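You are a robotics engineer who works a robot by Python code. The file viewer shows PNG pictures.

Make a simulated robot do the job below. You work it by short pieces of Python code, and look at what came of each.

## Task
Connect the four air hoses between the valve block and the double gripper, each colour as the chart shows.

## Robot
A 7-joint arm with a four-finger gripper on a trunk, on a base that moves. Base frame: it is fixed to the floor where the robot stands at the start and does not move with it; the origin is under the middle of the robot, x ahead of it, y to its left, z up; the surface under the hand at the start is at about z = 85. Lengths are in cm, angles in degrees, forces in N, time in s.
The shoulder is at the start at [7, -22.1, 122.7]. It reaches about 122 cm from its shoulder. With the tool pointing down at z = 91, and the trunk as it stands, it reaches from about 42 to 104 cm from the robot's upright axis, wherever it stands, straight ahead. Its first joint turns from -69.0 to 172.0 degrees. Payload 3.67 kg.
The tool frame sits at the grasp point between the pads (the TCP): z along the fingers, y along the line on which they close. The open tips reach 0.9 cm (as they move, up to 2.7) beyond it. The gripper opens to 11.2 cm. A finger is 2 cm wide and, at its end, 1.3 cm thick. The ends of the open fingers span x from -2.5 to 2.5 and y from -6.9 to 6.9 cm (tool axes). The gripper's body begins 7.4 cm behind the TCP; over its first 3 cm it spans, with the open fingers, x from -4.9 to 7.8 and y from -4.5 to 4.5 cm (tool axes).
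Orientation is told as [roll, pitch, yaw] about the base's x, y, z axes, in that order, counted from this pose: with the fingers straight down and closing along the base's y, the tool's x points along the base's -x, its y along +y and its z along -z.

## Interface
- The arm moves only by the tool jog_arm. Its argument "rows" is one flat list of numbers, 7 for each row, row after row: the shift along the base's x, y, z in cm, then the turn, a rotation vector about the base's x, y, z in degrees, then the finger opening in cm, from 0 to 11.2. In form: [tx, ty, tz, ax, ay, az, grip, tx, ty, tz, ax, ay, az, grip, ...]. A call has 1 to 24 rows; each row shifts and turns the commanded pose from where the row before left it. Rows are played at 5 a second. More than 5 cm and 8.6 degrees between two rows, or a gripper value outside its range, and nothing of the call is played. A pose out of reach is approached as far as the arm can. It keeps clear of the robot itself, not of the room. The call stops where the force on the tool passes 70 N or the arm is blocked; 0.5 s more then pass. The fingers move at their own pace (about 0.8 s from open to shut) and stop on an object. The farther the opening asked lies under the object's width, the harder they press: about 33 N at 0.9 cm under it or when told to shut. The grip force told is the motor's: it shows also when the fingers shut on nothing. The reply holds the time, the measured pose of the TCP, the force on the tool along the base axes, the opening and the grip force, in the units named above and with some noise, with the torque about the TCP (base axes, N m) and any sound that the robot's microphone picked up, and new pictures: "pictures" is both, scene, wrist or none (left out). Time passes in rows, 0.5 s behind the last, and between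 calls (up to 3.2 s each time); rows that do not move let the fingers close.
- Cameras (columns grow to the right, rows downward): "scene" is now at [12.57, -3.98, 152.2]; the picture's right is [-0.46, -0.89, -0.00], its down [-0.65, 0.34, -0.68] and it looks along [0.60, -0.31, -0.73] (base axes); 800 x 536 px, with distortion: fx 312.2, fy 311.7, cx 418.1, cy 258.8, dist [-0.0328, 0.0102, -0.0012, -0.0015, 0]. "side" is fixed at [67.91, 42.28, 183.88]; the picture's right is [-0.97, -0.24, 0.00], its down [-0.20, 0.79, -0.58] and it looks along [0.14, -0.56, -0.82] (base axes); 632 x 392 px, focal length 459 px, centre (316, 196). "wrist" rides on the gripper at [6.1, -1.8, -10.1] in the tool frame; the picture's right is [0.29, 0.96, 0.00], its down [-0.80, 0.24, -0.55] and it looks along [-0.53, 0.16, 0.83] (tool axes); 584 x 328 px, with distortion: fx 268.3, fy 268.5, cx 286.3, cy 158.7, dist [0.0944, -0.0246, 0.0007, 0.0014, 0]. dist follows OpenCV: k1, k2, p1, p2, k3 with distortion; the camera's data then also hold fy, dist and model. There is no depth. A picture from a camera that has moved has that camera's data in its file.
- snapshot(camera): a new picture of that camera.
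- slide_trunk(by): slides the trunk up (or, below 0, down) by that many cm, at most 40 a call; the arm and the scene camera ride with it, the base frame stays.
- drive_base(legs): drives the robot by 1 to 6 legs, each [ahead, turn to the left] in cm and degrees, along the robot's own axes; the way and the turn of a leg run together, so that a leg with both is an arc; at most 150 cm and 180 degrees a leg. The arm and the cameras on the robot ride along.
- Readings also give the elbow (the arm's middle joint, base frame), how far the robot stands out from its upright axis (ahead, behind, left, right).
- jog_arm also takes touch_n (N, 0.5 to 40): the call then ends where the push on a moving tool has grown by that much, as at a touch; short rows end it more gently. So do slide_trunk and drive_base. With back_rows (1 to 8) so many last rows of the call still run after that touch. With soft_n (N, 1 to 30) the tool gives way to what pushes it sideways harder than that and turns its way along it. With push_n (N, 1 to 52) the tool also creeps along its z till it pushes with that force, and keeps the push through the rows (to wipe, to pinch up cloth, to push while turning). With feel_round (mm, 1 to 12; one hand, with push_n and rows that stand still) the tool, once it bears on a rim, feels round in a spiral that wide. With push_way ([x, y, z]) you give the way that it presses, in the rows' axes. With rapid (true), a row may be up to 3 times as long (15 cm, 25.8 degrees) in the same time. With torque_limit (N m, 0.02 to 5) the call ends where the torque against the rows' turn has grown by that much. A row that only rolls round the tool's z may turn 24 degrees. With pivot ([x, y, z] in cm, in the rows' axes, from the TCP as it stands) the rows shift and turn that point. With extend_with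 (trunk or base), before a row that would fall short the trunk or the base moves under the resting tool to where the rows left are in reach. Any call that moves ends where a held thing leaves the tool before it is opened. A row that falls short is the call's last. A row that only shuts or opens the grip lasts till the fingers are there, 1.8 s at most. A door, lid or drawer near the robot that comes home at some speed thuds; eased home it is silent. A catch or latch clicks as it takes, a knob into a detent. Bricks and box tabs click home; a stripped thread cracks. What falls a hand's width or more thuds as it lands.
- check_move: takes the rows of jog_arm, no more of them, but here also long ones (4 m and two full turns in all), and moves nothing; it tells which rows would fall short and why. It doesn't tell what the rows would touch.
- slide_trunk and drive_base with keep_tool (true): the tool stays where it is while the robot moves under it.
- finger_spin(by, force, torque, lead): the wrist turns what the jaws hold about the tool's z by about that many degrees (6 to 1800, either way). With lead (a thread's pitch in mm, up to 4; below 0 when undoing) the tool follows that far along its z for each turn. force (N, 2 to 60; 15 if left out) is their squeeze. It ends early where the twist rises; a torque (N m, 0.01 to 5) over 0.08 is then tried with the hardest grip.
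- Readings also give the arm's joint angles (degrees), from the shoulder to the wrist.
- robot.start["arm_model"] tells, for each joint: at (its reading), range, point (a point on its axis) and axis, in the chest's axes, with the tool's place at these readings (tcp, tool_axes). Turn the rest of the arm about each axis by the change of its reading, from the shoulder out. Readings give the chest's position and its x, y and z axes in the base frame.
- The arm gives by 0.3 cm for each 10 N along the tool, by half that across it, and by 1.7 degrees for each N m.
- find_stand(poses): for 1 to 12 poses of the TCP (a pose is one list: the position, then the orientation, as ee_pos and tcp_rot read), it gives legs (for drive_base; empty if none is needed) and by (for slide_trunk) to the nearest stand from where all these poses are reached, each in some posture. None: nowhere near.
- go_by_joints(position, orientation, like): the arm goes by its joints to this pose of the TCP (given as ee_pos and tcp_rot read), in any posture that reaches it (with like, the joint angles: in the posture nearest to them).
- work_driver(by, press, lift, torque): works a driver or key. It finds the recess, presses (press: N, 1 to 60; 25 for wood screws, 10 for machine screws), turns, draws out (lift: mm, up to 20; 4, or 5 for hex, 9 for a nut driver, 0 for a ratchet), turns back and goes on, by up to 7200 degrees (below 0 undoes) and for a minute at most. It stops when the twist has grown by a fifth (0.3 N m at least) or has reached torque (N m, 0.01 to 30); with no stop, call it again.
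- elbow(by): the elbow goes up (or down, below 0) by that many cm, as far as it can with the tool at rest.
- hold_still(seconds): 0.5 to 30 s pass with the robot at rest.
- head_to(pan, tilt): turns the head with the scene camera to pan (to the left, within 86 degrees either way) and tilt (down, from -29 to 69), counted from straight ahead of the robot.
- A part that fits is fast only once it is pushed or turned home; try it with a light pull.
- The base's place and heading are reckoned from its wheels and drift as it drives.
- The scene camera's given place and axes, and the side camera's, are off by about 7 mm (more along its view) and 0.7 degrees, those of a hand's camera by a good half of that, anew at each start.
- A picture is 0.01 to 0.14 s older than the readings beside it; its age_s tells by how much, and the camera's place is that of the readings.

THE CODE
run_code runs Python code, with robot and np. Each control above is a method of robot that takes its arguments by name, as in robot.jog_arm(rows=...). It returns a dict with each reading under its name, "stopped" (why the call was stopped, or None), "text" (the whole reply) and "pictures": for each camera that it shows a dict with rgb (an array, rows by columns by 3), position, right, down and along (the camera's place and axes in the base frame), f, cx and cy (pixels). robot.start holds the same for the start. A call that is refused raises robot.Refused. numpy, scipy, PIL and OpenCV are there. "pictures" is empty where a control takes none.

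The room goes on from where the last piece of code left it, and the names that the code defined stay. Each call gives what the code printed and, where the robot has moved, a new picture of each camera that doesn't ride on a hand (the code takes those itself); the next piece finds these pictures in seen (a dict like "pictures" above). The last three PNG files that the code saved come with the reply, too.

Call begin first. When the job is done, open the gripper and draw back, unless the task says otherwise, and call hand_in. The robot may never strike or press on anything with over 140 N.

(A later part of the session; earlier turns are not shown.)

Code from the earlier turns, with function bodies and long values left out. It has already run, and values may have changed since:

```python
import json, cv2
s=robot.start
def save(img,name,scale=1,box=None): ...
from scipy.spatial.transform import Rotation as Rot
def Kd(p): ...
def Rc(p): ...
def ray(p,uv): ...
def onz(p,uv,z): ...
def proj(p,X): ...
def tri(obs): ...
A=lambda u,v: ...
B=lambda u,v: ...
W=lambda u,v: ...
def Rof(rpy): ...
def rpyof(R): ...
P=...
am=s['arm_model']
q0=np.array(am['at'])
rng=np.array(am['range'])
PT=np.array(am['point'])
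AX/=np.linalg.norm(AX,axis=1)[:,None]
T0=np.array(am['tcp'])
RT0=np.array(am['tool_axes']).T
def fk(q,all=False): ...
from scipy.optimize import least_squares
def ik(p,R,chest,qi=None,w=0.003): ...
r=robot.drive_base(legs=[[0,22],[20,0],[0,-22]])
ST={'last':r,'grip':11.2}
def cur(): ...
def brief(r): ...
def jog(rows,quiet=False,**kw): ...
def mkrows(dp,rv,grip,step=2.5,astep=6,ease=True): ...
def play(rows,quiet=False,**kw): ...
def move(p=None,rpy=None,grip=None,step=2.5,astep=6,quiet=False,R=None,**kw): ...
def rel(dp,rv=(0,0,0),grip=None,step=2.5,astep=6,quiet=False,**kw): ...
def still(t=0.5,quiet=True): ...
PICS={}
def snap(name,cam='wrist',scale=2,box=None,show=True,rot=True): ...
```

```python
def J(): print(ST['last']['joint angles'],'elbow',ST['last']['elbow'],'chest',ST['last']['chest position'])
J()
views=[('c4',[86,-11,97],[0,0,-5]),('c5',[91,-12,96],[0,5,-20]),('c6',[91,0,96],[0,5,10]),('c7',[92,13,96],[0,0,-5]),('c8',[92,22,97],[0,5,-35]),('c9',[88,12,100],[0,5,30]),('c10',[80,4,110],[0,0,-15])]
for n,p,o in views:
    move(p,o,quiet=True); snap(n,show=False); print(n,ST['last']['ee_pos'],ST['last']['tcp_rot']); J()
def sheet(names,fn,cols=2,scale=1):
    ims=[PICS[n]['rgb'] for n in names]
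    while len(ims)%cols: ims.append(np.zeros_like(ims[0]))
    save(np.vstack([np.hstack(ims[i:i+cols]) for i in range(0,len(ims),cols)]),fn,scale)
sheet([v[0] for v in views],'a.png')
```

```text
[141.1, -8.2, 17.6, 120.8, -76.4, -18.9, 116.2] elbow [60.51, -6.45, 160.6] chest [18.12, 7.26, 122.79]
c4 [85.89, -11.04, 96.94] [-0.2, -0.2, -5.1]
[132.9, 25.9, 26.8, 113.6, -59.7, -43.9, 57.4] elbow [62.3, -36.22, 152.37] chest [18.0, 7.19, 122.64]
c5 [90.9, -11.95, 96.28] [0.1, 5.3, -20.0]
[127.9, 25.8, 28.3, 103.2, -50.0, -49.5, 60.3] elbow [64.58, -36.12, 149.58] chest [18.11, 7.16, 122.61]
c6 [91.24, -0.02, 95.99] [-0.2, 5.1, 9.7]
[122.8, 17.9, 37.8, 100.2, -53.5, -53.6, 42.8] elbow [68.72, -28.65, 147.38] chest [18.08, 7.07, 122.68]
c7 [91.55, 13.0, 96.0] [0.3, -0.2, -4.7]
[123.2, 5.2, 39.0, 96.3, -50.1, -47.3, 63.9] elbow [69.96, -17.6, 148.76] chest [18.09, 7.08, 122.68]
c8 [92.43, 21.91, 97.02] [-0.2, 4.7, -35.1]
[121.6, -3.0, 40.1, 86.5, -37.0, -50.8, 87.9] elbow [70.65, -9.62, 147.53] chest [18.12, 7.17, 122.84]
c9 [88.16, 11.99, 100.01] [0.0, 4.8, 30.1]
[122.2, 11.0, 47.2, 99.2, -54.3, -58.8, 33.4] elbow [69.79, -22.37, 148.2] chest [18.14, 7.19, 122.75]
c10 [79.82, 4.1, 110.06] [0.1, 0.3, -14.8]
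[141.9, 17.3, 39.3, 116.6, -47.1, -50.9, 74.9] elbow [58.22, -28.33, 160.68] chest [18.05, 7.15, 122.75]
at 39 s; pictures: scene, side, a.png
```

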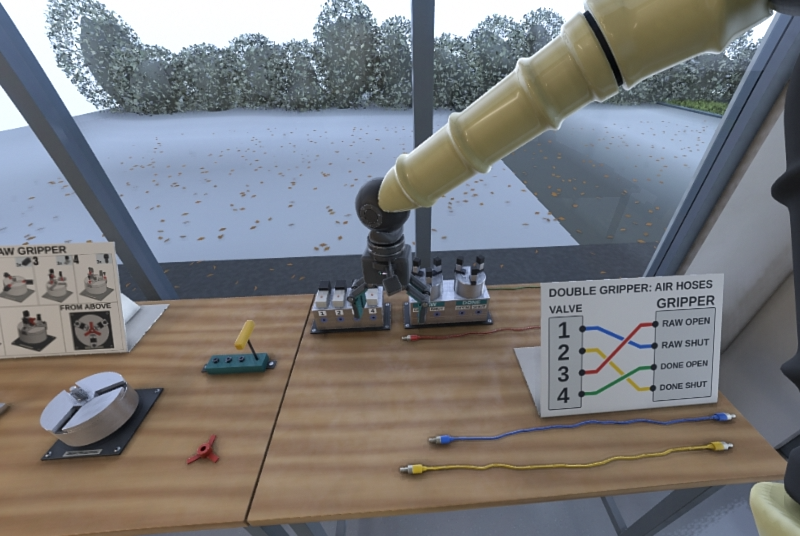

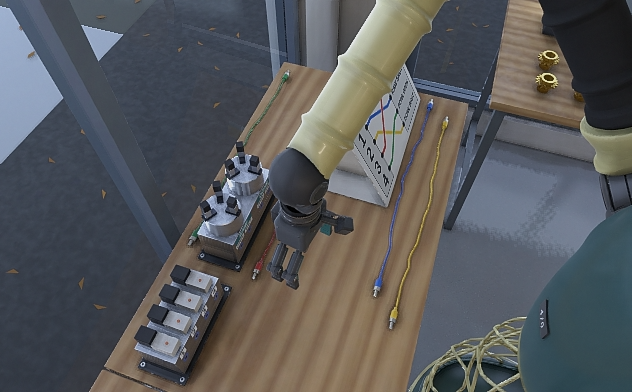

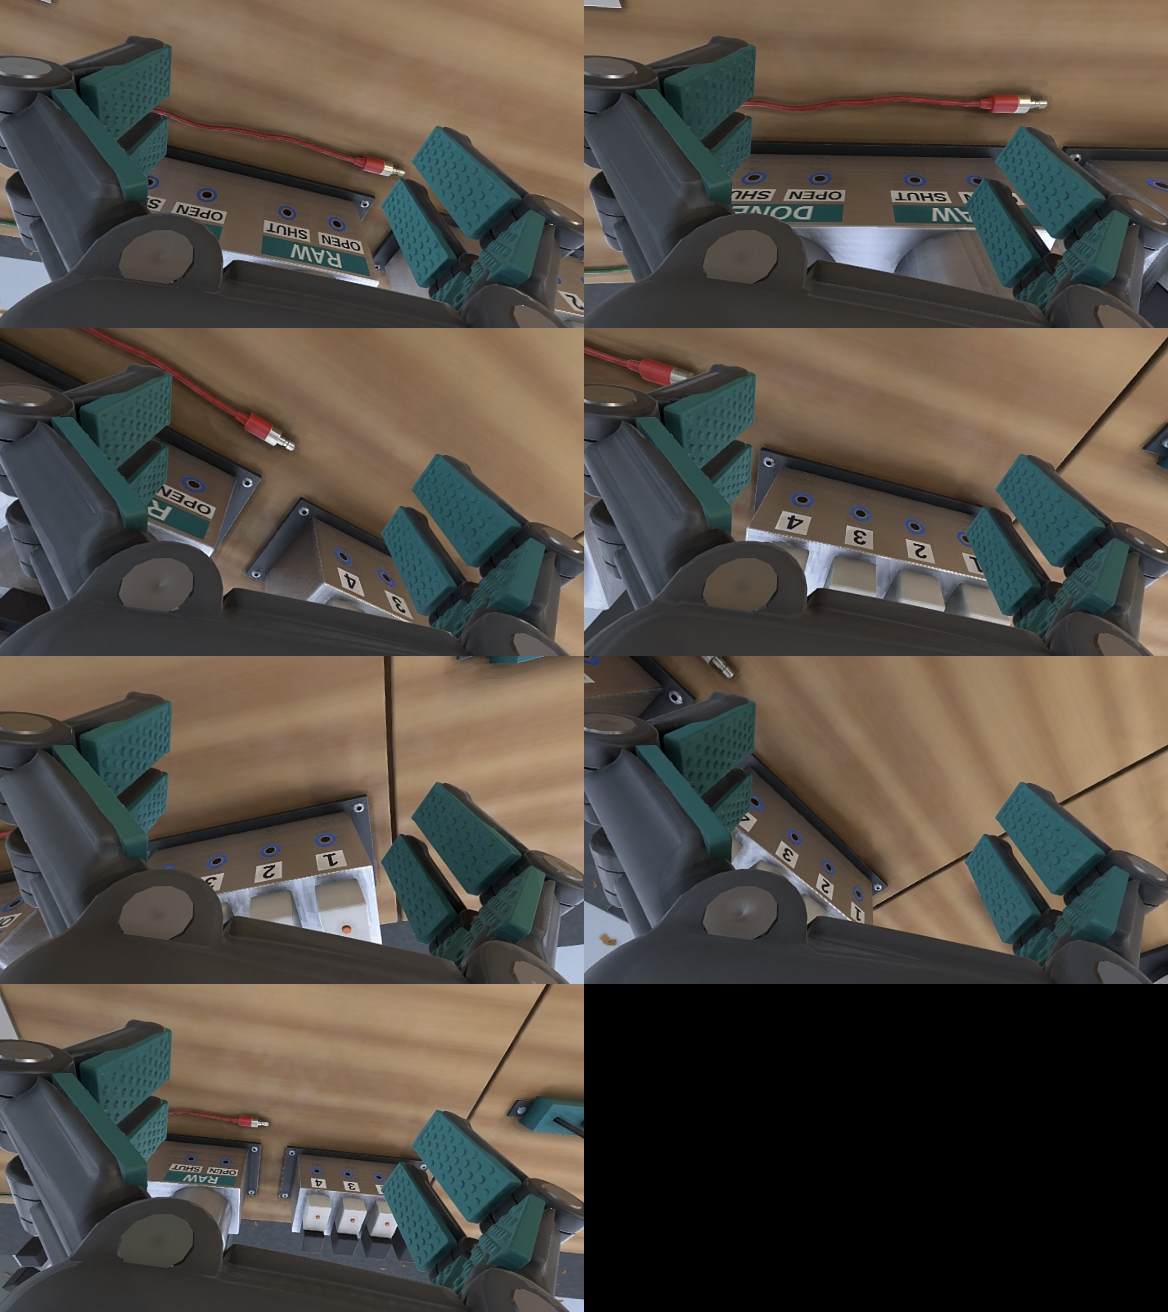

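```python
from scipy import ndimage as ndi
ports0={
'V1':tri([(PICS['c1'],W(648,338)),(PICS['c8'],(325,839-656))])[0],
'V2':tri([(PICS['c1'],W(578,320)),(PICS['c8'],(269,850-656)),(PICS['c7'],(914-584,526-328))])[0],
'V3':tri([(PICS['c1'],W(507,302)),(PICS['c8'],(217,861-656)),(PICS['c7'],(860-584,513-328))])[0],
'V4':tri([(PICS['c1'],W(430,282)),(PICS['c6'],(343,555-328)),(PICS['c7'],(802-584,499-328))])[0],
'RO':tri([(PICS['c2'],W(610,310)),(PICS['c3'],W(548,369)),(PICS['c6'],(193,484-328))])[0],
'RS':tri([(PICS['c2'],W(532,290)),(PICS['c3'],W(454,365)),(PICS['c5'],(911-584,180))])[0],
'DO':tri([(PICS['c2'],W(406,257)),(PICS['c3'],W(317,358)),(PICS['c5'],(820-584,178))])[0]}
ports0['DS']=ports0['DO']+(ports0['RS']-ports0['RO'])
for k,v in ports0.items(): print(k,v)
def patch(p,C,e1,e2,half=1.6,res=0.04):
    g=np.arange(-half,half+1e-6,res); a,b=np.meshgrid(g,g)
    X=C+a[...,None]*e1+b[...,None]*e2
    uv=proj(p,X.reshape(-1,3)).reshape(len(g),len(g),2).astype(np.float32)
    return cv2.remap(p['rgb'],uv[...,0],uv[...,1],cv2.INTER_CUBIC),a,b
ang=np.radians(-4.6)
eu=np.array([np.sin(ang),-np.cos(ang),0]); ez=np.array([0,0,-1.])
def ring(p,C,eu=eu):
    im,a,b=patch(p,C,eu,ez); f=im.astype(float)
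    bl=f[...,2]-(f[...,0]+f[...,1])/2; lum=f.mean(2)
    def res(x):
        rr=np.hypot(a-x[0],b-x[1]); m=np.exp(-((rr-x[2])/x[3])**2)
        return (x[4]*m+x[5]-bl).ravel()[::3]
    best=None
    for x0,y0 in [(0,0),(.4,0),(-.4,0),(0,.4),(0,-.4)]:
        o=least_squares(res,[x0,y0,.7,.2,40,-10])
        if best is None or o.cost<best.cost: best=o
    x=best.x; q=1-2*best.cost/(np.var(bl.ravel()[::3])*len(best.fun)+1e-6)
    return C+x[0]*eu+x[1]*ez,x,q,im
OBS=[];rowsim=[]
for n in ['c%d'%i for i in range(1,11)]:
    p=PICS[n];row=[]
    for k,C in ports0.items():
        uv=proj(p,C)[0]
        im=np.zeros((81,81,3),np.uint8)
        if 5<uv[0]<579 and 5<uv[1]<323:
            X,x,q,im=ring(p,C); im=im.copy()
            if q>0.55 and .55<x[2]<.85 and x[4]>15:
                OBS.append((n,k,proj(p,X)[0],q,x[2])); cv2.circle(im,(int(40+x[0]/.04),int(40+x[1]/.04)),2,(255,0,0),-1); cv2.putText(im,'%.2f'%q,(2,10),0,.35,(255,255,0))
        row.append(im)
    rowsim.append(np.hstack(row))
save(np.vstack(rowsim),'a.png',1.6)
print(len(OBS),np.mean([o[4] for o in OBS]))
for n in ['c1','c4','c9']:
    p=PICS[n];R=Rof(p['rpy']);print(R.T@(p['position']-p['tcp']),(R.T@Rc(p)).T.round(4).tolist())
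```

```text
V1 [99.98 22.9  89.  ]
V2 [99.51 18.18 89.08]
V3 [99.2  13.55 88.97]
V4 [98.31  8.96 89.41]
RO [97.29 -4.01 89.32]
RS [97.32 -8.85 88.99]
DO [ 96.52 -16.03  89.06]
DS [ 96.54 -20.87  88.72]
37 0.7092053757049511
[  6.36  -1.89 -10.01] [[0.2886, 0.9574, 0.0016], [-0.7952, 0.2405, -0.5566], [-0.5332, 0.1593, 0.8308]]
[  6.19  -1.91 -10.25] [[0.2871, 0.958, -0.0013], [-0.7974, 0.2382, -0.5544], [-0.5307, 0.1603, 0.8322]]
[ 6.17 -1.75 -9.95] [[0.2863, 0.9581, -0.0036], [-0.7993, 0.2367, -0.5523], [-0.5282, 0.161, 0.8337]]
at 39 s; pictures: a.png
```

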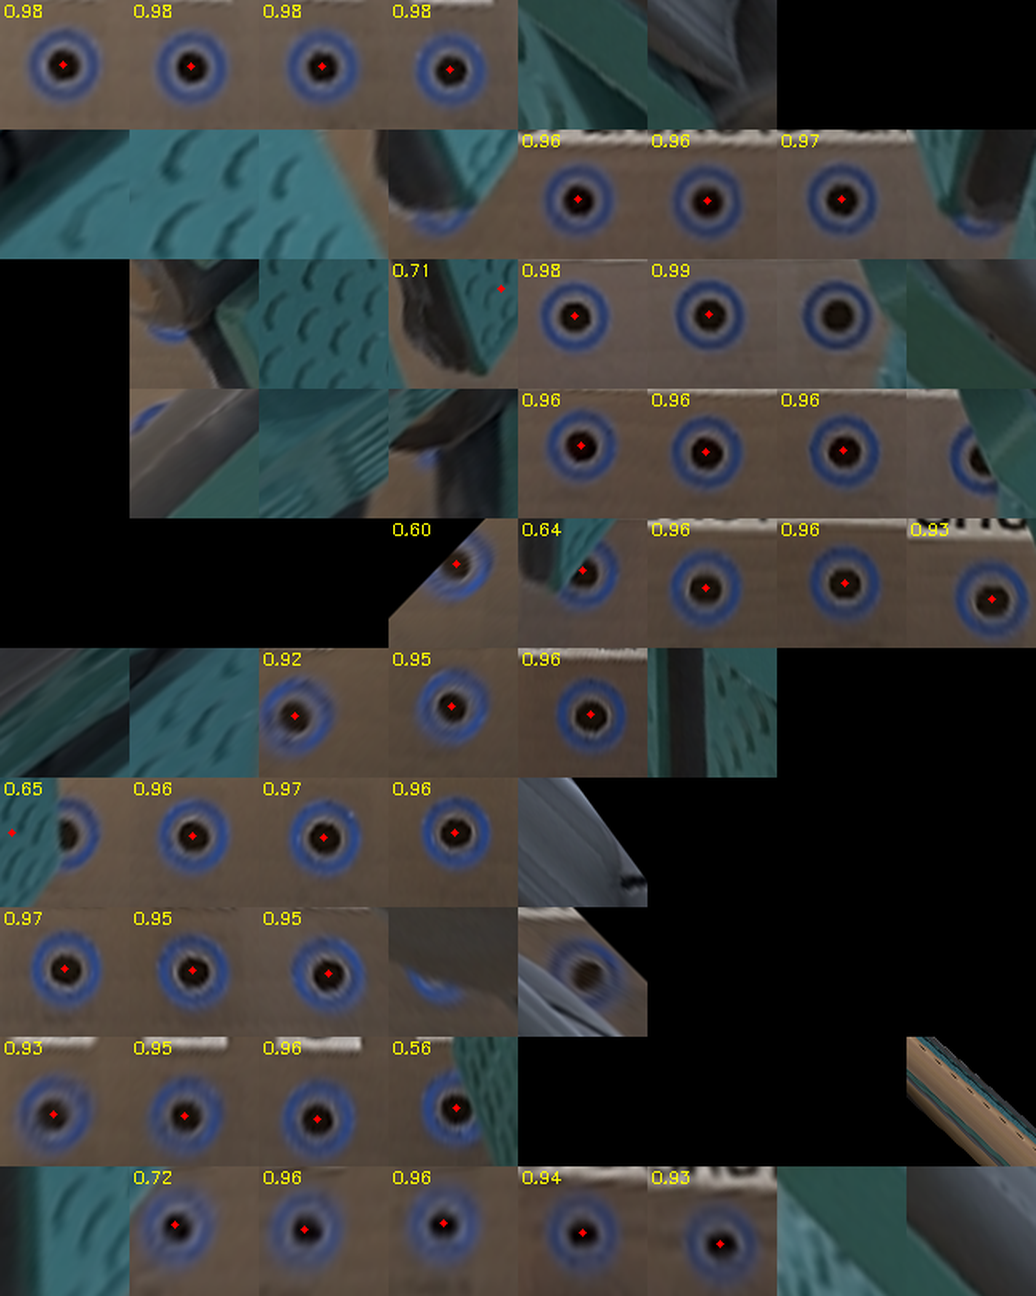

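```python
for i in range(6):
    r=still(0.5); sn=robot.snapshot(camera='wrist'); p=sn['pictures']['wrist']
    X,x,q,im=ring(p,ports0['V3']);
    print(r['clock'],r['ee_pos'],r['tcp_rot'],r['chest position'],r['joint angles'],p['position'],p['along'].round(4).tolist(),proj(p,X)[0])
print(sn.keys())
```

```text
39.8 [79.83, 4.1, 110.05] [0.1, 0.3, -14.8] [18.06, 7.15, 122.75] [141.9, 17.3, 39.3, 116.6, -47.1, -50.9, 74.9] [ 73.42   3.84 120.16] [0.5499, 0.0217, -0.8349] [347.48 189.77]
40.3 [79.83, 4.1, 110.05] [0.1, 0.3, -14.8] [18.06, 7.15, 122.75] [141.9, 17.3, 39.3, 116.6, -47.1, -50.9, 74.9] [ 73.42   3.84 120.16] [0.5499, 0.0217, -0.8349] [347.5  189.76]
40.9 [79.83, 4.1, 110.05] [0.1, 0.3, -14.8] [18.06, 7.15, 122.75] [141.9, 17.3, 39.3, 116.6, -47.1, -50.9, 74.9] [ 73.42   3.84 120.16] [0.55, 0.0217, -0.8349] [347.49 189.76]
41.4 [79.83, 4.1, 110.05] [0.1, 0.3, -14.8] [18.06, 7.15, 122.75] [141.9, 17.3, 39.3, 116.6, -47.1, -50.9, 74.9] [ 73.42   3.84 120.16] [0.5499, 0.0217, -0.8349] [347.47 189.78]
41.9 [79.83, 4.1, 110.05] [0.1, 0.3, -14.8] [18.06, 7.15, 122.75] [141.9, 17.3, 39.3, 116.6, -47.1, -50.9, 74.9] [ 73.42   3.84 120.16] [0.5499, 0.0217, -0.8349] [347.49 189.77]
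42.4 [79.83, 4.1, 110.06] [0.1, 0.3, -14.8] [18.06, 7.15, 122.75] [141.9, 17.3, 39.3, 116.6, -47.1, -50.9, 74.9] [ 73.42   3.84 120.16] [0.55, 0.0217, -0.8349] [347.47 189.75]
dict_keys(['stopped', 'text', 'taken', 'pictures'])
at 42 s; pictures: scene, side
```

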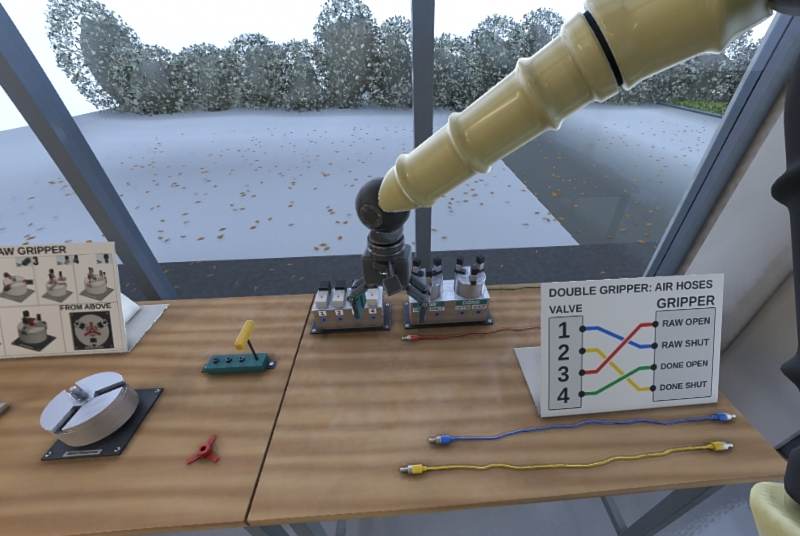

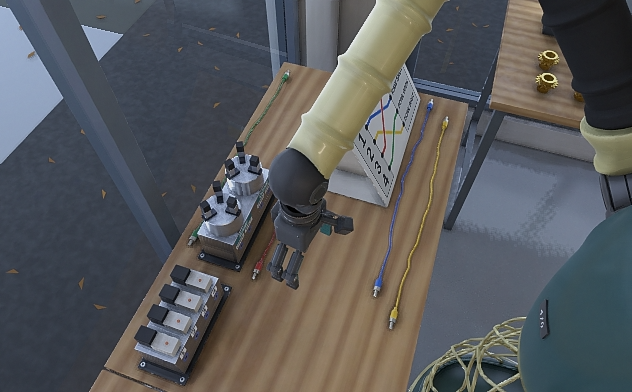

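```python
OB=[o for o in OBS if o[3]>0.9]
names=['c%d'%i for i in range(1,11)]
Ms=[];Mr=[]
for n in names:
    p=PICS[n];R=Rof(p['rpy']);Ms.append(R.T@(p['position']-p['tcp']));Mr.append(R.T@Rc(p))
Mt=np.mean(Ms,0);MR=Rot.from_matrix(Mr).mean().as_matrix();print(Mt,np.std(Ms,0),MR.T.round(4).tolist())
def orth(R):
    u,_,v=np.linalg.svd(R);return u@v
def corr(p,x,src='cam'):
    if src=='cam': t,R=np.array(p['position'],float),orth(Rc(p))
    else:
        Rt=Rof(p['rpy']);t,R=p['tcp']+Rt@Mt,Rt@MR
    R2=R@Rot.from_rotvec(np.radians(x[3:6])).as_matrix()
    q=dict(p);q['position']=t+R@x[:3];q['right'],q['down'],q['along']=R2.T
    return q
keys=list(ports0)
for src in ['cam','tcp']:
    def res(x):
        cs={n:corr(PICS[n],x[:6],src) for n in names}
        X=x[6:].reshape(-1,3)
        e=[proj(cs[n],X[keys.index(k)])[0]-uv for n,k,uv,q,rr in OB]
        return np.r_[np.ravel(e),x[:3]/0.4*0.3,x[3:6]/0.4*0.3,(X[7]-X[6]-(X[5]-X[4]))*5]
    o=least_squares(res,np.r_[np.zeros(6),np.ravel([ports0[k] for k in keys])])
    cov=np.linalg.inv(o.jac.T@o.jac)*np.mean(o.fun**2)*1.5
    print(src,'rms',np.sqrt(np.mean(o.fun[:2*len(OB)]**2)),o.x[:6],np.sqrt(np.diag(cov))[:9]);print(o.x[6:].reshape(-1,3))
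```

```text
[  6.17  -1.87 -10.03] [0.09 0.1  0.1 ] [[0.2876, 0.9577, 0.0], [-0.7972, 0.2395, -0.5542], [-0.5308, 0.1594, 0.8324]]
cam rms 0.5743133117808279 [-0.06  0.09  0.19 -0.28 -0.57 -0.31] [0.08 0.09 0.11 0.15 0.13 0.13 0.1  0.07 0.2 ]
[[ 99.79  22.52  89.49]
 [ 99.47  17.92  89.44]
 [ 99.01  13.35  89.52]
 [ 98.54   8.71  89.66]
 [ 97.43  -4.28  89.59]
 [ 97.08  -9.07  89.53]
 [ 96.44 -16.26  89.51]
 [ 96.06 -21.08  89.46]]
tcp rms 0.47340021228165485 [-0.2   0.22  0.35 -0.11 -0.12 -0.19] [0.06 0.08 0.09 0.13 0.11 0.11 0.08 0.06 0.16]
[[ 99.94  22.56  89.54]
 [ 99.46  18.03  89.58]
 [ 99.15  13.47  89.45]
 [ 98.81   8.92  89.34]
 [ 97.57  -4.23  89.45]
 [ 97.15  -8.98  89.43]
 [ 96.51 -16.14  89.42]
 [ 96.09 -20.95  89.44]]
at 42 s; pictures: none, as the robot has not moved
```

```python
Mt=np.array([6.14,-1.84,-10.06])
def toolpose(p):
    # fuse tcp reading and camera reading
    Ra=Rof(p['rpy']); Rb=orth(Rc(p))@MR.T
    R=Rot.from_matrix([Ra,Rb]).mean().as_matrix()
    t=(p['tcp']+(np.array(p['position'])-R@Mt))/2
    return t,R
CAL=np.zeros(6)
def cam(p,x=None,d=None):
    x=CAL if x is None else x
    t,R=toolpose(p)
    if d is not None: t=t+d[:3];R=Rot.from_rotvec(np.radians(d[3:])).as_matrix()@R
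    q=dict(p);q['position']=t+R@(Mt+x[:3]);q['right'],q['down'],q['along']=(R@MR@Rot.from_rotvec(np.radians(x[3:6])).as_matrix()).T
    q['t'],q['R']=t,R
    return q
def portsof(y):
    # y: V centre xy, angle, pitch ; G centre xy, angle, a, b ; z
    out={}
    u=np.array([np.sin(np.radians(y[2])),-np.cos(np.radians(y[2])),0])
    for i in range(4): out['V%d'%(i+1)]=np.array([y[0],y[1],y[9]])+u*(i-1.5)*y[3]
    u=np.array([np.sin(np.radians(y[6])),-np.cos(np.radians(y[6])),0])
    for k,a in zip(['RO','RS','DO','DS'],[-y[7],-y[8],y[8],y[7]]): out[k]=np.array([y[4],y[5],y[10]])+u*a
    return out
def BA(OB,names):
    def res(x):
        cs={n:cam(PICS[n],x[:6],x[17+6*i:23+6*i]) for i,n in enumerate(names)}
        X=portsof(x[6:17])
        e=[(proj(cs[n],X[k])[0]-uv)/0.2 for n,k,uv,q,rr in OB]
        d=x[17:].reshape(-1,6)/[.06,.06,.06,.12,.12,.12]
        return np.r_[np.ravel(e),x[:3]/0.3,x[3:6]/0.3,d.ravel()]
    o=least_squares(res,np.r_[np.zeros(6),[99.3,15.7,-4.6,4.6,96.8,-12.6,-4.6,8.4,3.6,89.5,89.5],np.zeros(6*len(names))])
    cov=np.linalg.inv(o.jac.T@o.jac)
    print('rms',np.sqrt(np.mean(o.fun[:2*len(OB)]**2))*.2,'chi',2*o.cost,len(o.fun)-len(o.x));print(o.x[:17]);print(np.sqrt(np.diag(cov))[:17])
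    return o
o=BA(OB,names); CAL=o.x[:6].copy(); PORT=portsof(o.x[6:17]); print(PORT)
move([80,8,100],[0,0,-5],grip=3.0); snap('f3',show=False)
jog([0,0,0,0,0,0,1.4]); snap('f14',show=False)
sheet(['f3','f14'],'a.png',1,2)
```

```text
rms 0.03542496709145753 chi 11.265289847371589 51
[ -0.31  -0.07   0.15  -0.14  -0.34  -0.22  99.28  15.69  -5.12   4.59  96.74 -12.62  -5.07   8.37   3.59  89.5   89.53]
[0.09 0.1  0.15 0.17 0.15 0.11 0.07 0.08 0.17 0.01 0.1  0.09 0.17 0.03 0.02 0.17 0.15]
{'V1': array([99.9 , 22.54, 89.5 ]), 'V2': array([99.49, 17.97, 89.5 ]), 'V3': array([99.08, 13.4 , 89.5 ]), 'V4': array([98.67,  8.83, 89.5 ]), 'RO': array([97.48, -4.28, 89.53]), 'RS': array([97.06, -9.04, 89.53]), 'DO': array([ 96.43, -16.19,  89.53]), 'DS': array([ 96.  , -20.95,  89.53])}
t 44.5 pos [79.87, 7.88, 99.74] rot [0.1, 0.2, -5.1] F [-0.5, 0.3, 0.3] T [-0.01, 0.0, 0.03] w 2.95 gf 0.1 stop None
   >> joints allow a turn about the tool's z of: [140.0, -260.0]
t 45.6 pos [79.91, 7.85, 99.7] rot [0.1, 0.3, -5.1] F [0.4, -0.6, 0.1] T [0.0, -0.02, 0.02] w 1.35 gf 0.1 stop None
   >> mean force: [0.18, -0.09, 0.23]
   >> joints allow a turn about the tool's z of: [140.0, -260.0]
at 46 s; pictures: scene, side, a.png
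```

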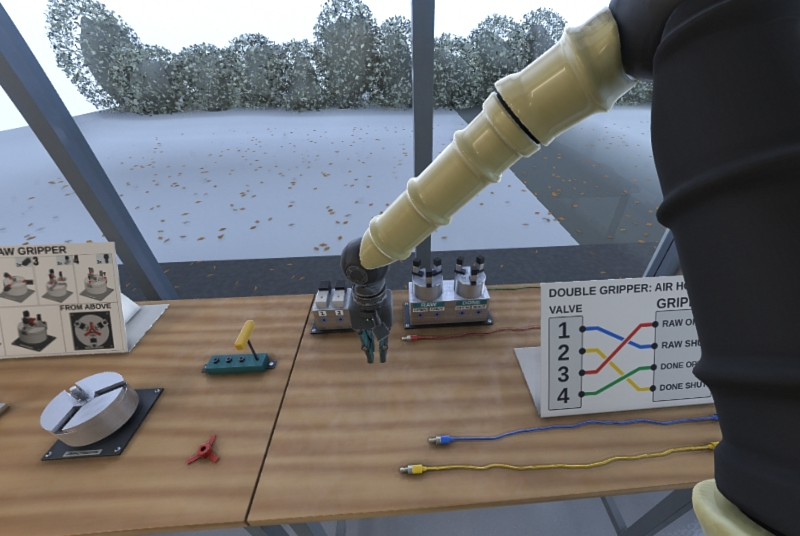

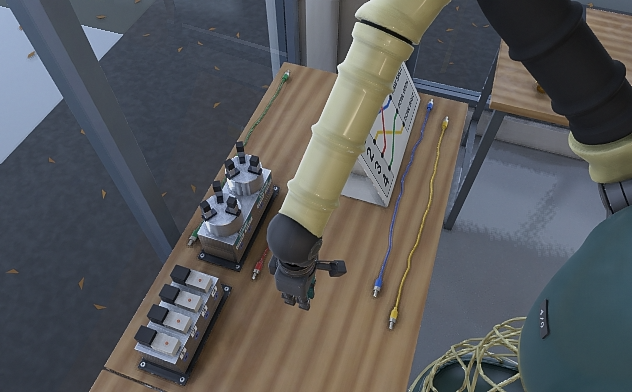

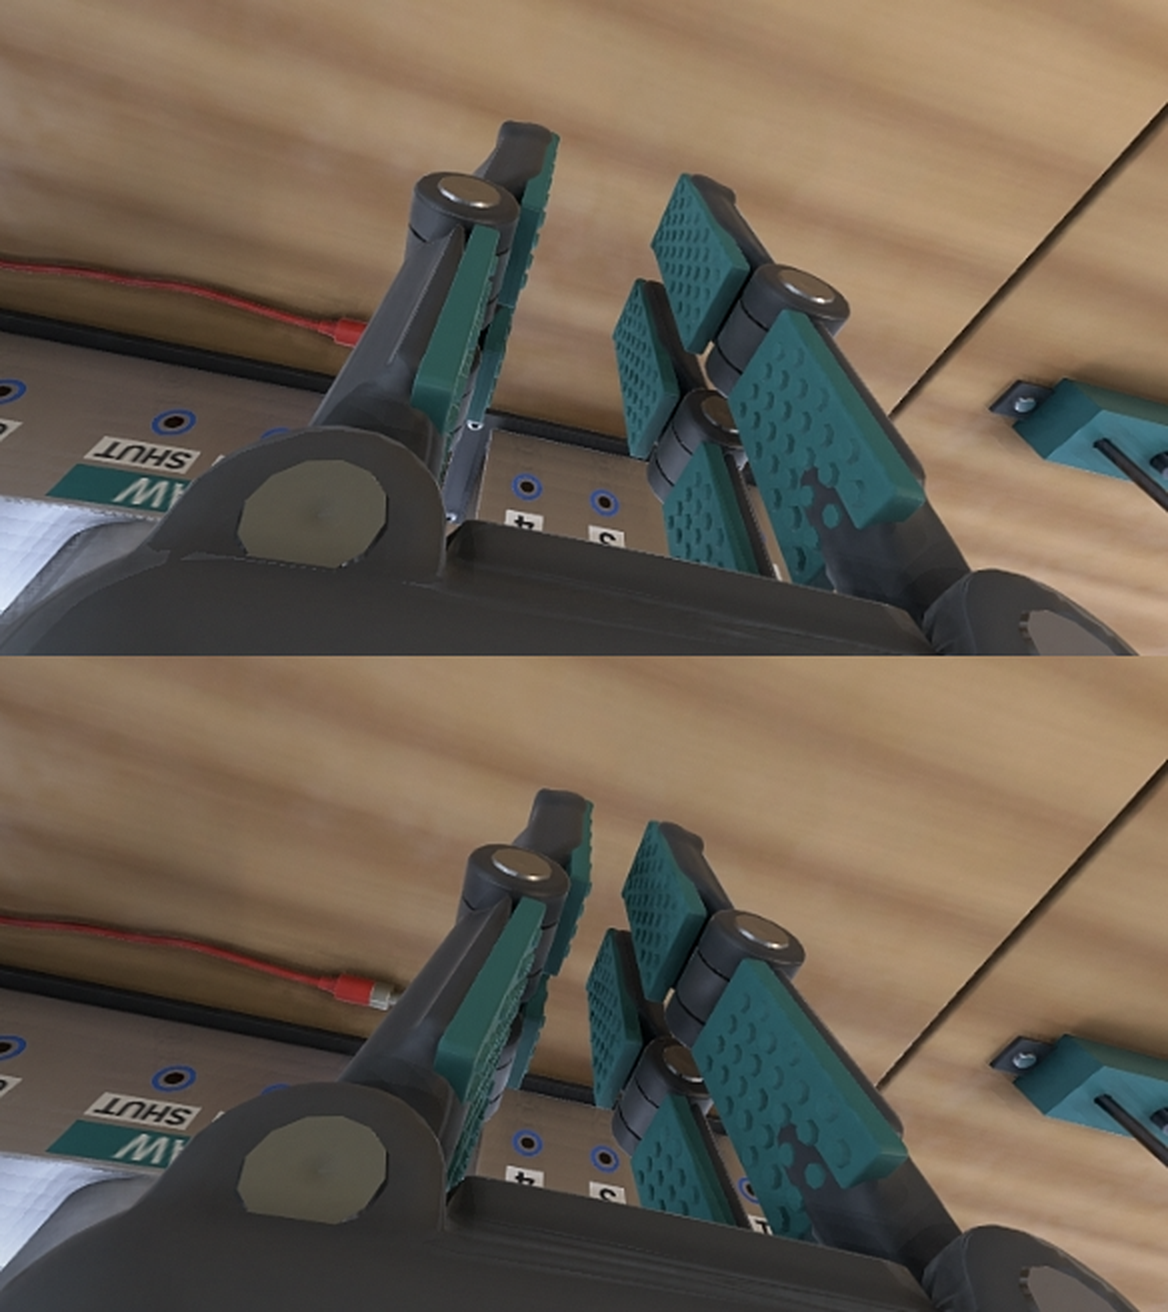

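```python
def tcam(p=None,x=None):
    x=CAL if x is None else x
    q=dict(PICS['c1'] if p is None else p);q['position']=Mt+x[:3];q['right'],q['down'],q['along']=(MR@Rot.from_rotvec(np.radians(x[3:6])).as_matrix()).T
    return q
def onplane(p,uv,n,d):
    o,v=ray(p,uv);n=np.array(n,float);return o+v*(d-n@o)/(n@v)
tc=tcam()
for wv,pts in [(2.95,[(682,175),(651,243),(638,280),(612,336),(731,263),(690,350)]),(1.35,[(650,166),(622,236),(607,274),(588,328)])]:
    for uv in pts: print(wv,uv,onplane(tc,W(*uv),[0,1,0],wv/2))
for uv in [(875,253),(823,322),(798,357),(762,412)]: print(11.22,onplane(tc,W(*uv),[0,1,0],11.22/2))
for uv in [(343,92),(340,188),(335,236),(332,307)]: print(11.22,onplane(tc,W(*uv),[0,1,0],-11.22/2))
def ortho(p,C,yaw,hx,hy,res,z=None):
    # top view: image right = direction yaw, image up = left of it
    e1=np.array([np.cos(np.radians(yaw)),np.sin(np.radians(yaw)),0]);e2=np.array([e1[1],-e1[0],0])
    a,b=np.meshgrid(np.arange(-hx,hx+1e-6,res),np.arange(-hy,hy+1e-6,res))
    X=np.array(C)+a[...,None]*e1+b[...,None]*e2
    uv=proj(p,X.reshape(-1,3)).reshape(a.shape+(2,)).astype(np.float32)
    return cv2.remap(p['rgb'],uv[...,0],uv[...,1],cv2.INTER_CUBIC)
tip,e=tri([(cam(PICS['c2']),W(734,235)),(cam(PICS['c3']),W(667,248)),(cam(PICS['c5']),(1047-584,103)),(cam(PICS['c6']),(294,447-328)),(cam(PICS['c4']),(405,173))]);print(tip,e)
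ims=[]
for n in ['c3','c5','c6']:
    im=ortho(cam(PICS[n]),tip+[0,-3,0],90,5,1.5,0.01).copy()
    for i in range(11): cv2.line(im,(i*100,0),(i*100,25),(255,255,0),1)
    for i in range(4): cv2.line(im,(0,i*100),(25,i*100),(255,255,0),1)
    ims.append(im)
save(np.vstack(ims),'a.png')
```

```text
2.95 (682, 175) [2.62 1.48 1.82]
2.95 (651, 243) [0.82 1.48 1.98]
2.95 (638, 280) [-0.12  1.48  1.76]
2.95 (612, 336) [-2.07  1.48  1.96]
2.95 (731, 263) [ 2.76  1.48 -2.54]
2.95 (690, 350) [ 1.15  1.48 -2.72]
1.35 (650, 166) [2.67 0.68 1.59]
1.35 (622, 236) [0.92 0.68 1.69]
1.35 (607, 274) [-0.17  0.67  1.73]
1.35 (588, 328) [-1.73  0.68  1.54]
11.22 [2.54 5.61 0.52]
11.22 [0.64 5.61 0.61]
11.22 [-0.46  5.61  0.64]
11.22 [-2.32  5.61  0.59]
11.22 [ 2.3  -5.61  1.4 ]
11.22 [ 0.27 -5.61  1.47]
11.22 [-0.84 -5.61  1.32]
11.22 [-2.88 -5.61  1.4 ]
[93.09  1.64 85.86] [0.03 0.09 0.03 0.11 0.04]
at 46 s; pictures: a.png
```

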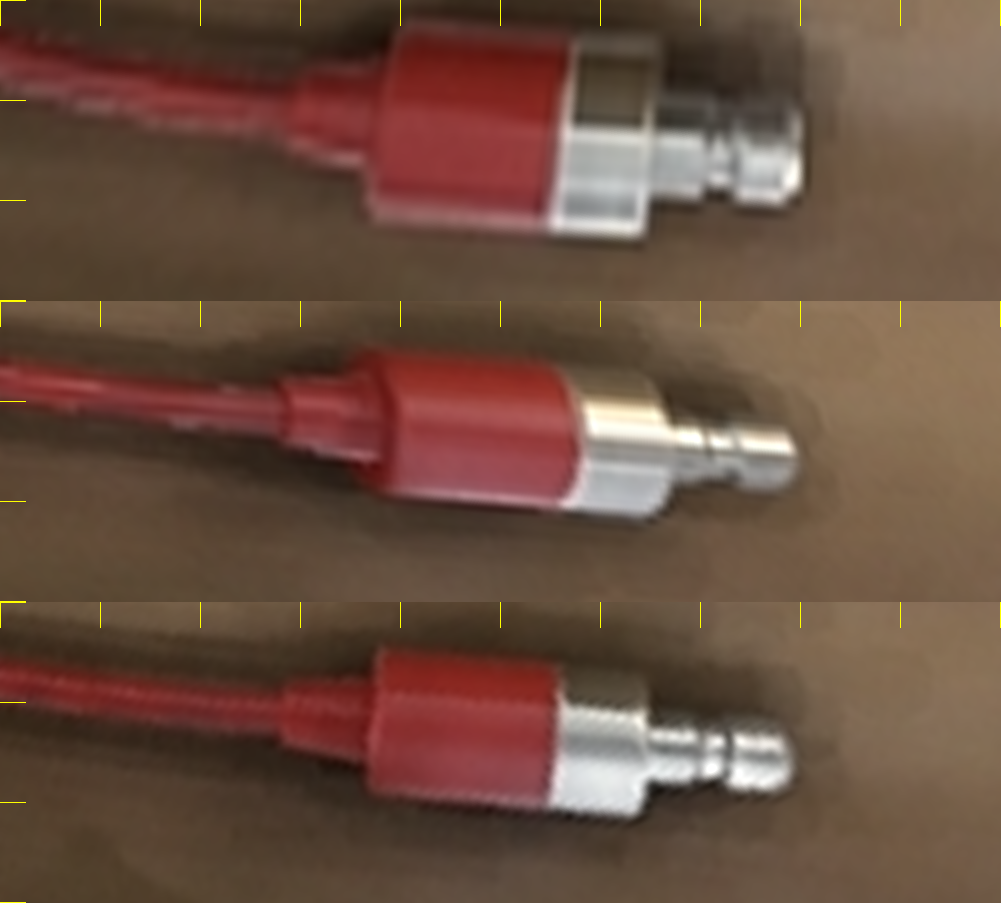

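```python
def zoom(img,box,sc,step=10):
    x0,y0,x1,y1=box
    im=cv2.resize(img[y0:y1,x0:x1],None,fx=sc,fy=sc,interpolation=cv2.INTER_CUBIC).copy()
    for x in range((x0//step+1)*step,x1,step):
        u=int((x-x0+.5)*sc);cv2.line(im,(u,0),(u,8),(255,255,0),1);cv2.putText(im,str(x),(u-12,20),0,.35,(255,255,0))
    for y in range((y0//step+1)*step,y1,step):
        v=int((y-y0+.5)*sc);cv2.line(im,(0,v),(8,v),(255,255,0),1);cv2.putText(im,str(y),(10,v+4),0,.35,(255,255,0))
    return im
avg=np.mean([PICS[n]['rgb'].astype(float) for n in names],0).astype(np.uint8)
save(np.hstack([zoom(avg,(110,30,190,170),7),zoom(avg,(370,115,470,255),7)]),'a.png')
save(zoom(PICS['f3']['rgb'],(225,50,385,230),6),'b.png')
```

```text
at 46 s; pictures: a.png, b.png
```

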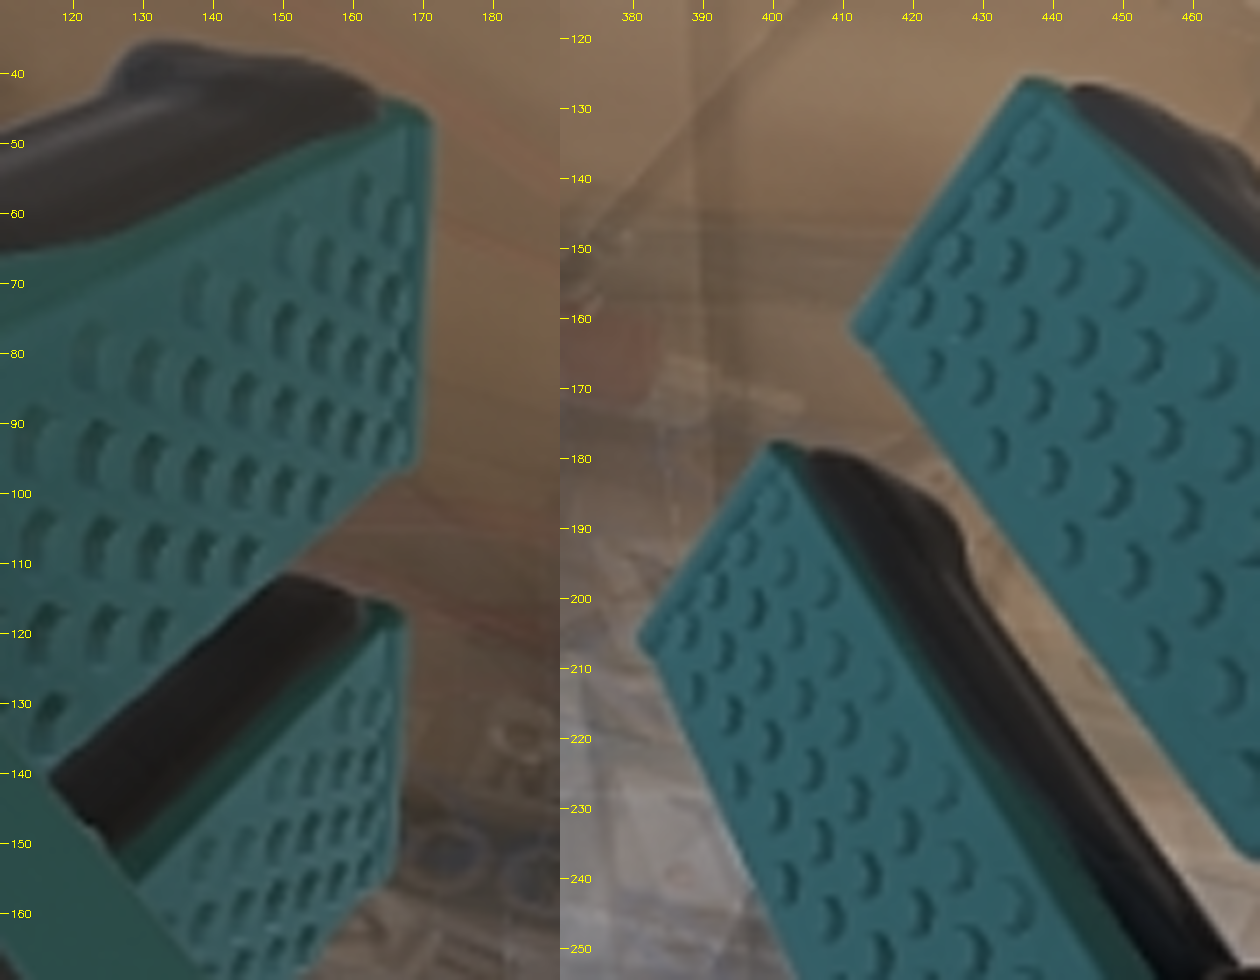

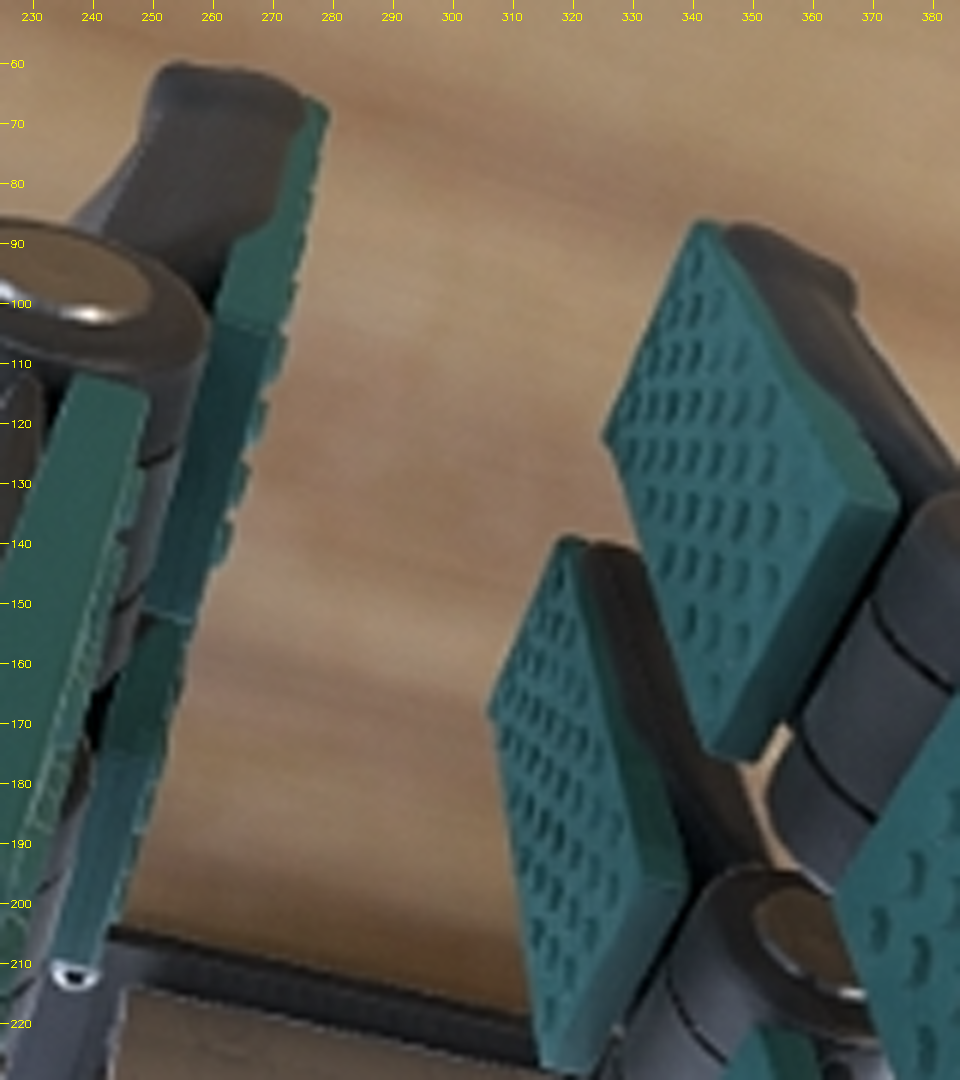

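```python
PADS=[(11.22,-1,[(171.3,46.5),(169.3,96),(167.5,117.5),(166,156)],0),(11.22,1,[(435.5,125.8),(410.8,161.3),(399.5,177.8),(380.5,205.3)],0),(2.95,1,[(340,86.5),(325,122),(317.5,139.3),(305.5,168)],1),(2.95,-1,[(279.5,68.5)],1)]
def BA(OB,names):
    def res(x):
        cs={n:cam(PICS[n],x[:6],x[22+6*i:28+6*i]) for i,n in enumerate(names)}
        X=portsof(x[6:17])
        e=[(proj(cs[n],X[k])[0]-uv)/0.1 for n,k,uv,q,rr in OB]
        d=x[22:].reshape(-1,6)/[.05,.05,.05,.1,.1,.1]
        tc=tcam(x=x[:6]);xo,xi,z0,z1,de=x[17:22];f=[]
        for wv,sg,pts,iz in PADS:
            for xx,uv in zip([xo,xi,-xi,-xo],pts): f.append((proj(tc,[xx,sg*(wv/2+de),[z0,z1][iz]])[0]-uv)/0.6)
        return np.r_[np.ravel(e),np.ravel(f),x[:3]/0.3,x[3:6]/0.3,d.ravel(),(xo-2.48)/.05,de/.1]
    o=least_squares(res,np.r_[np.zeros(6),[99.3,15.7,-4.6,4.6,96.8,-12.6,-4.6,8.4,3.6,89.5,89.5],[2.5,.5,.9,2.5,0],np.zeros(6*len(names))])
    cov=np.linalg.inv(o.jac.T@o.jac)
    print('chi',2*o.cost,len(o.fun)-len(o.x));print(o.x[:22]);print(np.sqrt(np.diag(cov))[:22]); print(o.fun[2*len(OB):2*len(OB)+26]*.6)
    return o
o=BA(OB,names); CAL=o.x[:6].copy(); PORT=portsof(o.x[6:17]); print(PORT)
move([80,8,89],[0,0,-5],grip=1.4)
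r=rel([0,0,-3],step=0.15,touch_n=3)
still(0.6,False)
```

```text
chi 37.878395090076246 74
[ -0.26  -0.26   0.14  -0.21  -0.3   -0.16  99.27  15.54  -5.21   4.6   96.67 -12.78  -5.16   8.37   3.59  89.5   89.54   2.48   0.52   0.84   2.59  -0.  ]
[0.04 0.02 0.12 0.12 0.09 0.06 0.05 0.03 0.1  0.01 0.06 0.04 0.11 0.03 0.01 0.13 0.12 0.01 0.01 0.12 0.14 0.02]
[-0.12  0.3  -0.29 -0.01  0.37  0.56 -0.29 -1.46  0.36 -0.16 -0.05  0.13 -0.14  0.08 -0.05  0.28 -0.07 -0.26 -0.5   0.63 -0.1   0.18 -0.09  0.01  0.32 -0.58]
{'V1': array([99.89, 22.4 , 89.5 ]), 'V2': array([99.48, 17.83, 89.5 ]), 'V3': array([99.06, 13.25, 89.5 ]), 'V4': array([98.64,  8.67, 89.5 ]), 'RO': array([97.42, -4.45, 89.54]), 'RS': array([96.99, -9.21, 89.54]), 'DO': array([ 96.35, -16.35,  89.54]), 'DS': array([ 95.92, -21.12,  89.54])}
t 47.6 pos [79.98, 8.2, 89.21] rot [0.0, -0.1, -5.0] F [-0.4, 0.1, -1.1] T [-0.01, 0.0, -0.01] w 1.35 gf 0.0 stop None
   >> joints allow a turn about the tool's z of: [140.0, -260.0]
t 50.5 pos [80.05, 8.12, 87.77] rot [0.0, -0.2, -5.2] F [0.3, -0.7, 0.4] T [-0.02, -0.03, 0.03] w 1.35 gf 0.0 stop stopped in row 12: the force on the tool changed by as much as was asked; the commanded pose now lies on the row's line, as far along as the tool got
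   >> joints allow a turn about the tool's z of: [140.0, -260.0]
   >> stopped in row 12: the force on the tool changed by as much as was asked; the commanded pose now lies on the row's line, as far along as the tool got
t 51.1 pos [80.09, 8.11, 87.71] rot [0.0, -0.1, -5.2] F [0.0, 0.1, 1.6] T [-0.02, 0.02, 0.01] w 1.35 gf 0.1 stop None
   >> mean force: [0.2, -0.38, 0.61]
at 51 s; pictures: scene, side
```

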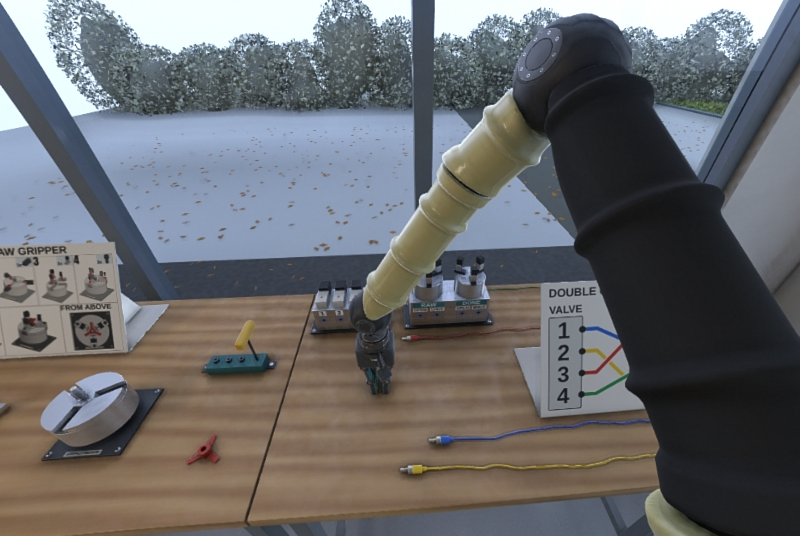

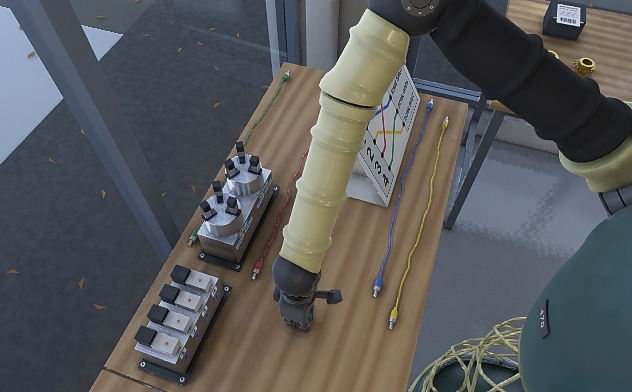

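```python
rel([0,0,4],quiet=True)
move([84,4,112],[0,0,-5],grip=11.2,quiet=True)
views=[('t1',[92,-10,116],[0,0,-15]),('t2',[100,-2,114],[0,0,-60]),('t3',[106,8,112],[0,0,-95]),('t4',[103,22,110],[0,0,-95])]
for n,p,o in views:
    move(p,o,quiet=True); snap(n,show=False); print(n,ST['last']['ee_pos'],ST['last']['tcp_rot'],ST['last']['stopped']); J()
sheet(['t1','t2'],'a.png',1,2);sheet(['t3','t4'],'b.png',1,2)
```

```text
t1 [91.98, -10.13, 115.76] [0.0, 0.1, -14.8] None
[140.8, 27.4, 34.8, 101.8, -46.9, -63.2, 56.1] elbow [57.21, -36.82, 157.19] chest [17.99, 7.11, 122.74]
t2 [99.9, -2.06, 114.16] [0.0, -0.4, -59.9] None
[136.1, 12.2, 30.2, 87.9, -34.0, -60.3, 93.9] elbow [63.08, -24.36, 157.52] chest [18.11, 7.13, 122.8]
t3 [106.17, 8.07, 111.73] [0.1, 0.4, -95.0] None
[129.8, -0.9, 27.0, 72.8, -22.3, -61.7, 124.6] elbow [67.25, -12.91, 153.8] chest [17.99, 7.21, 122.82]
t4 [103.07, 21.9, 110.35] [0.1, 0.1, -95.1] None
[128.4, -10.8, 30.3, 68.7, -19.6, -62.2, 131.8] elbow [66.74, -3.7, 151.59] chest [17.99, 7.23, 122.78]
at 64 s; pictures: scene, side, a.png, b.png
```

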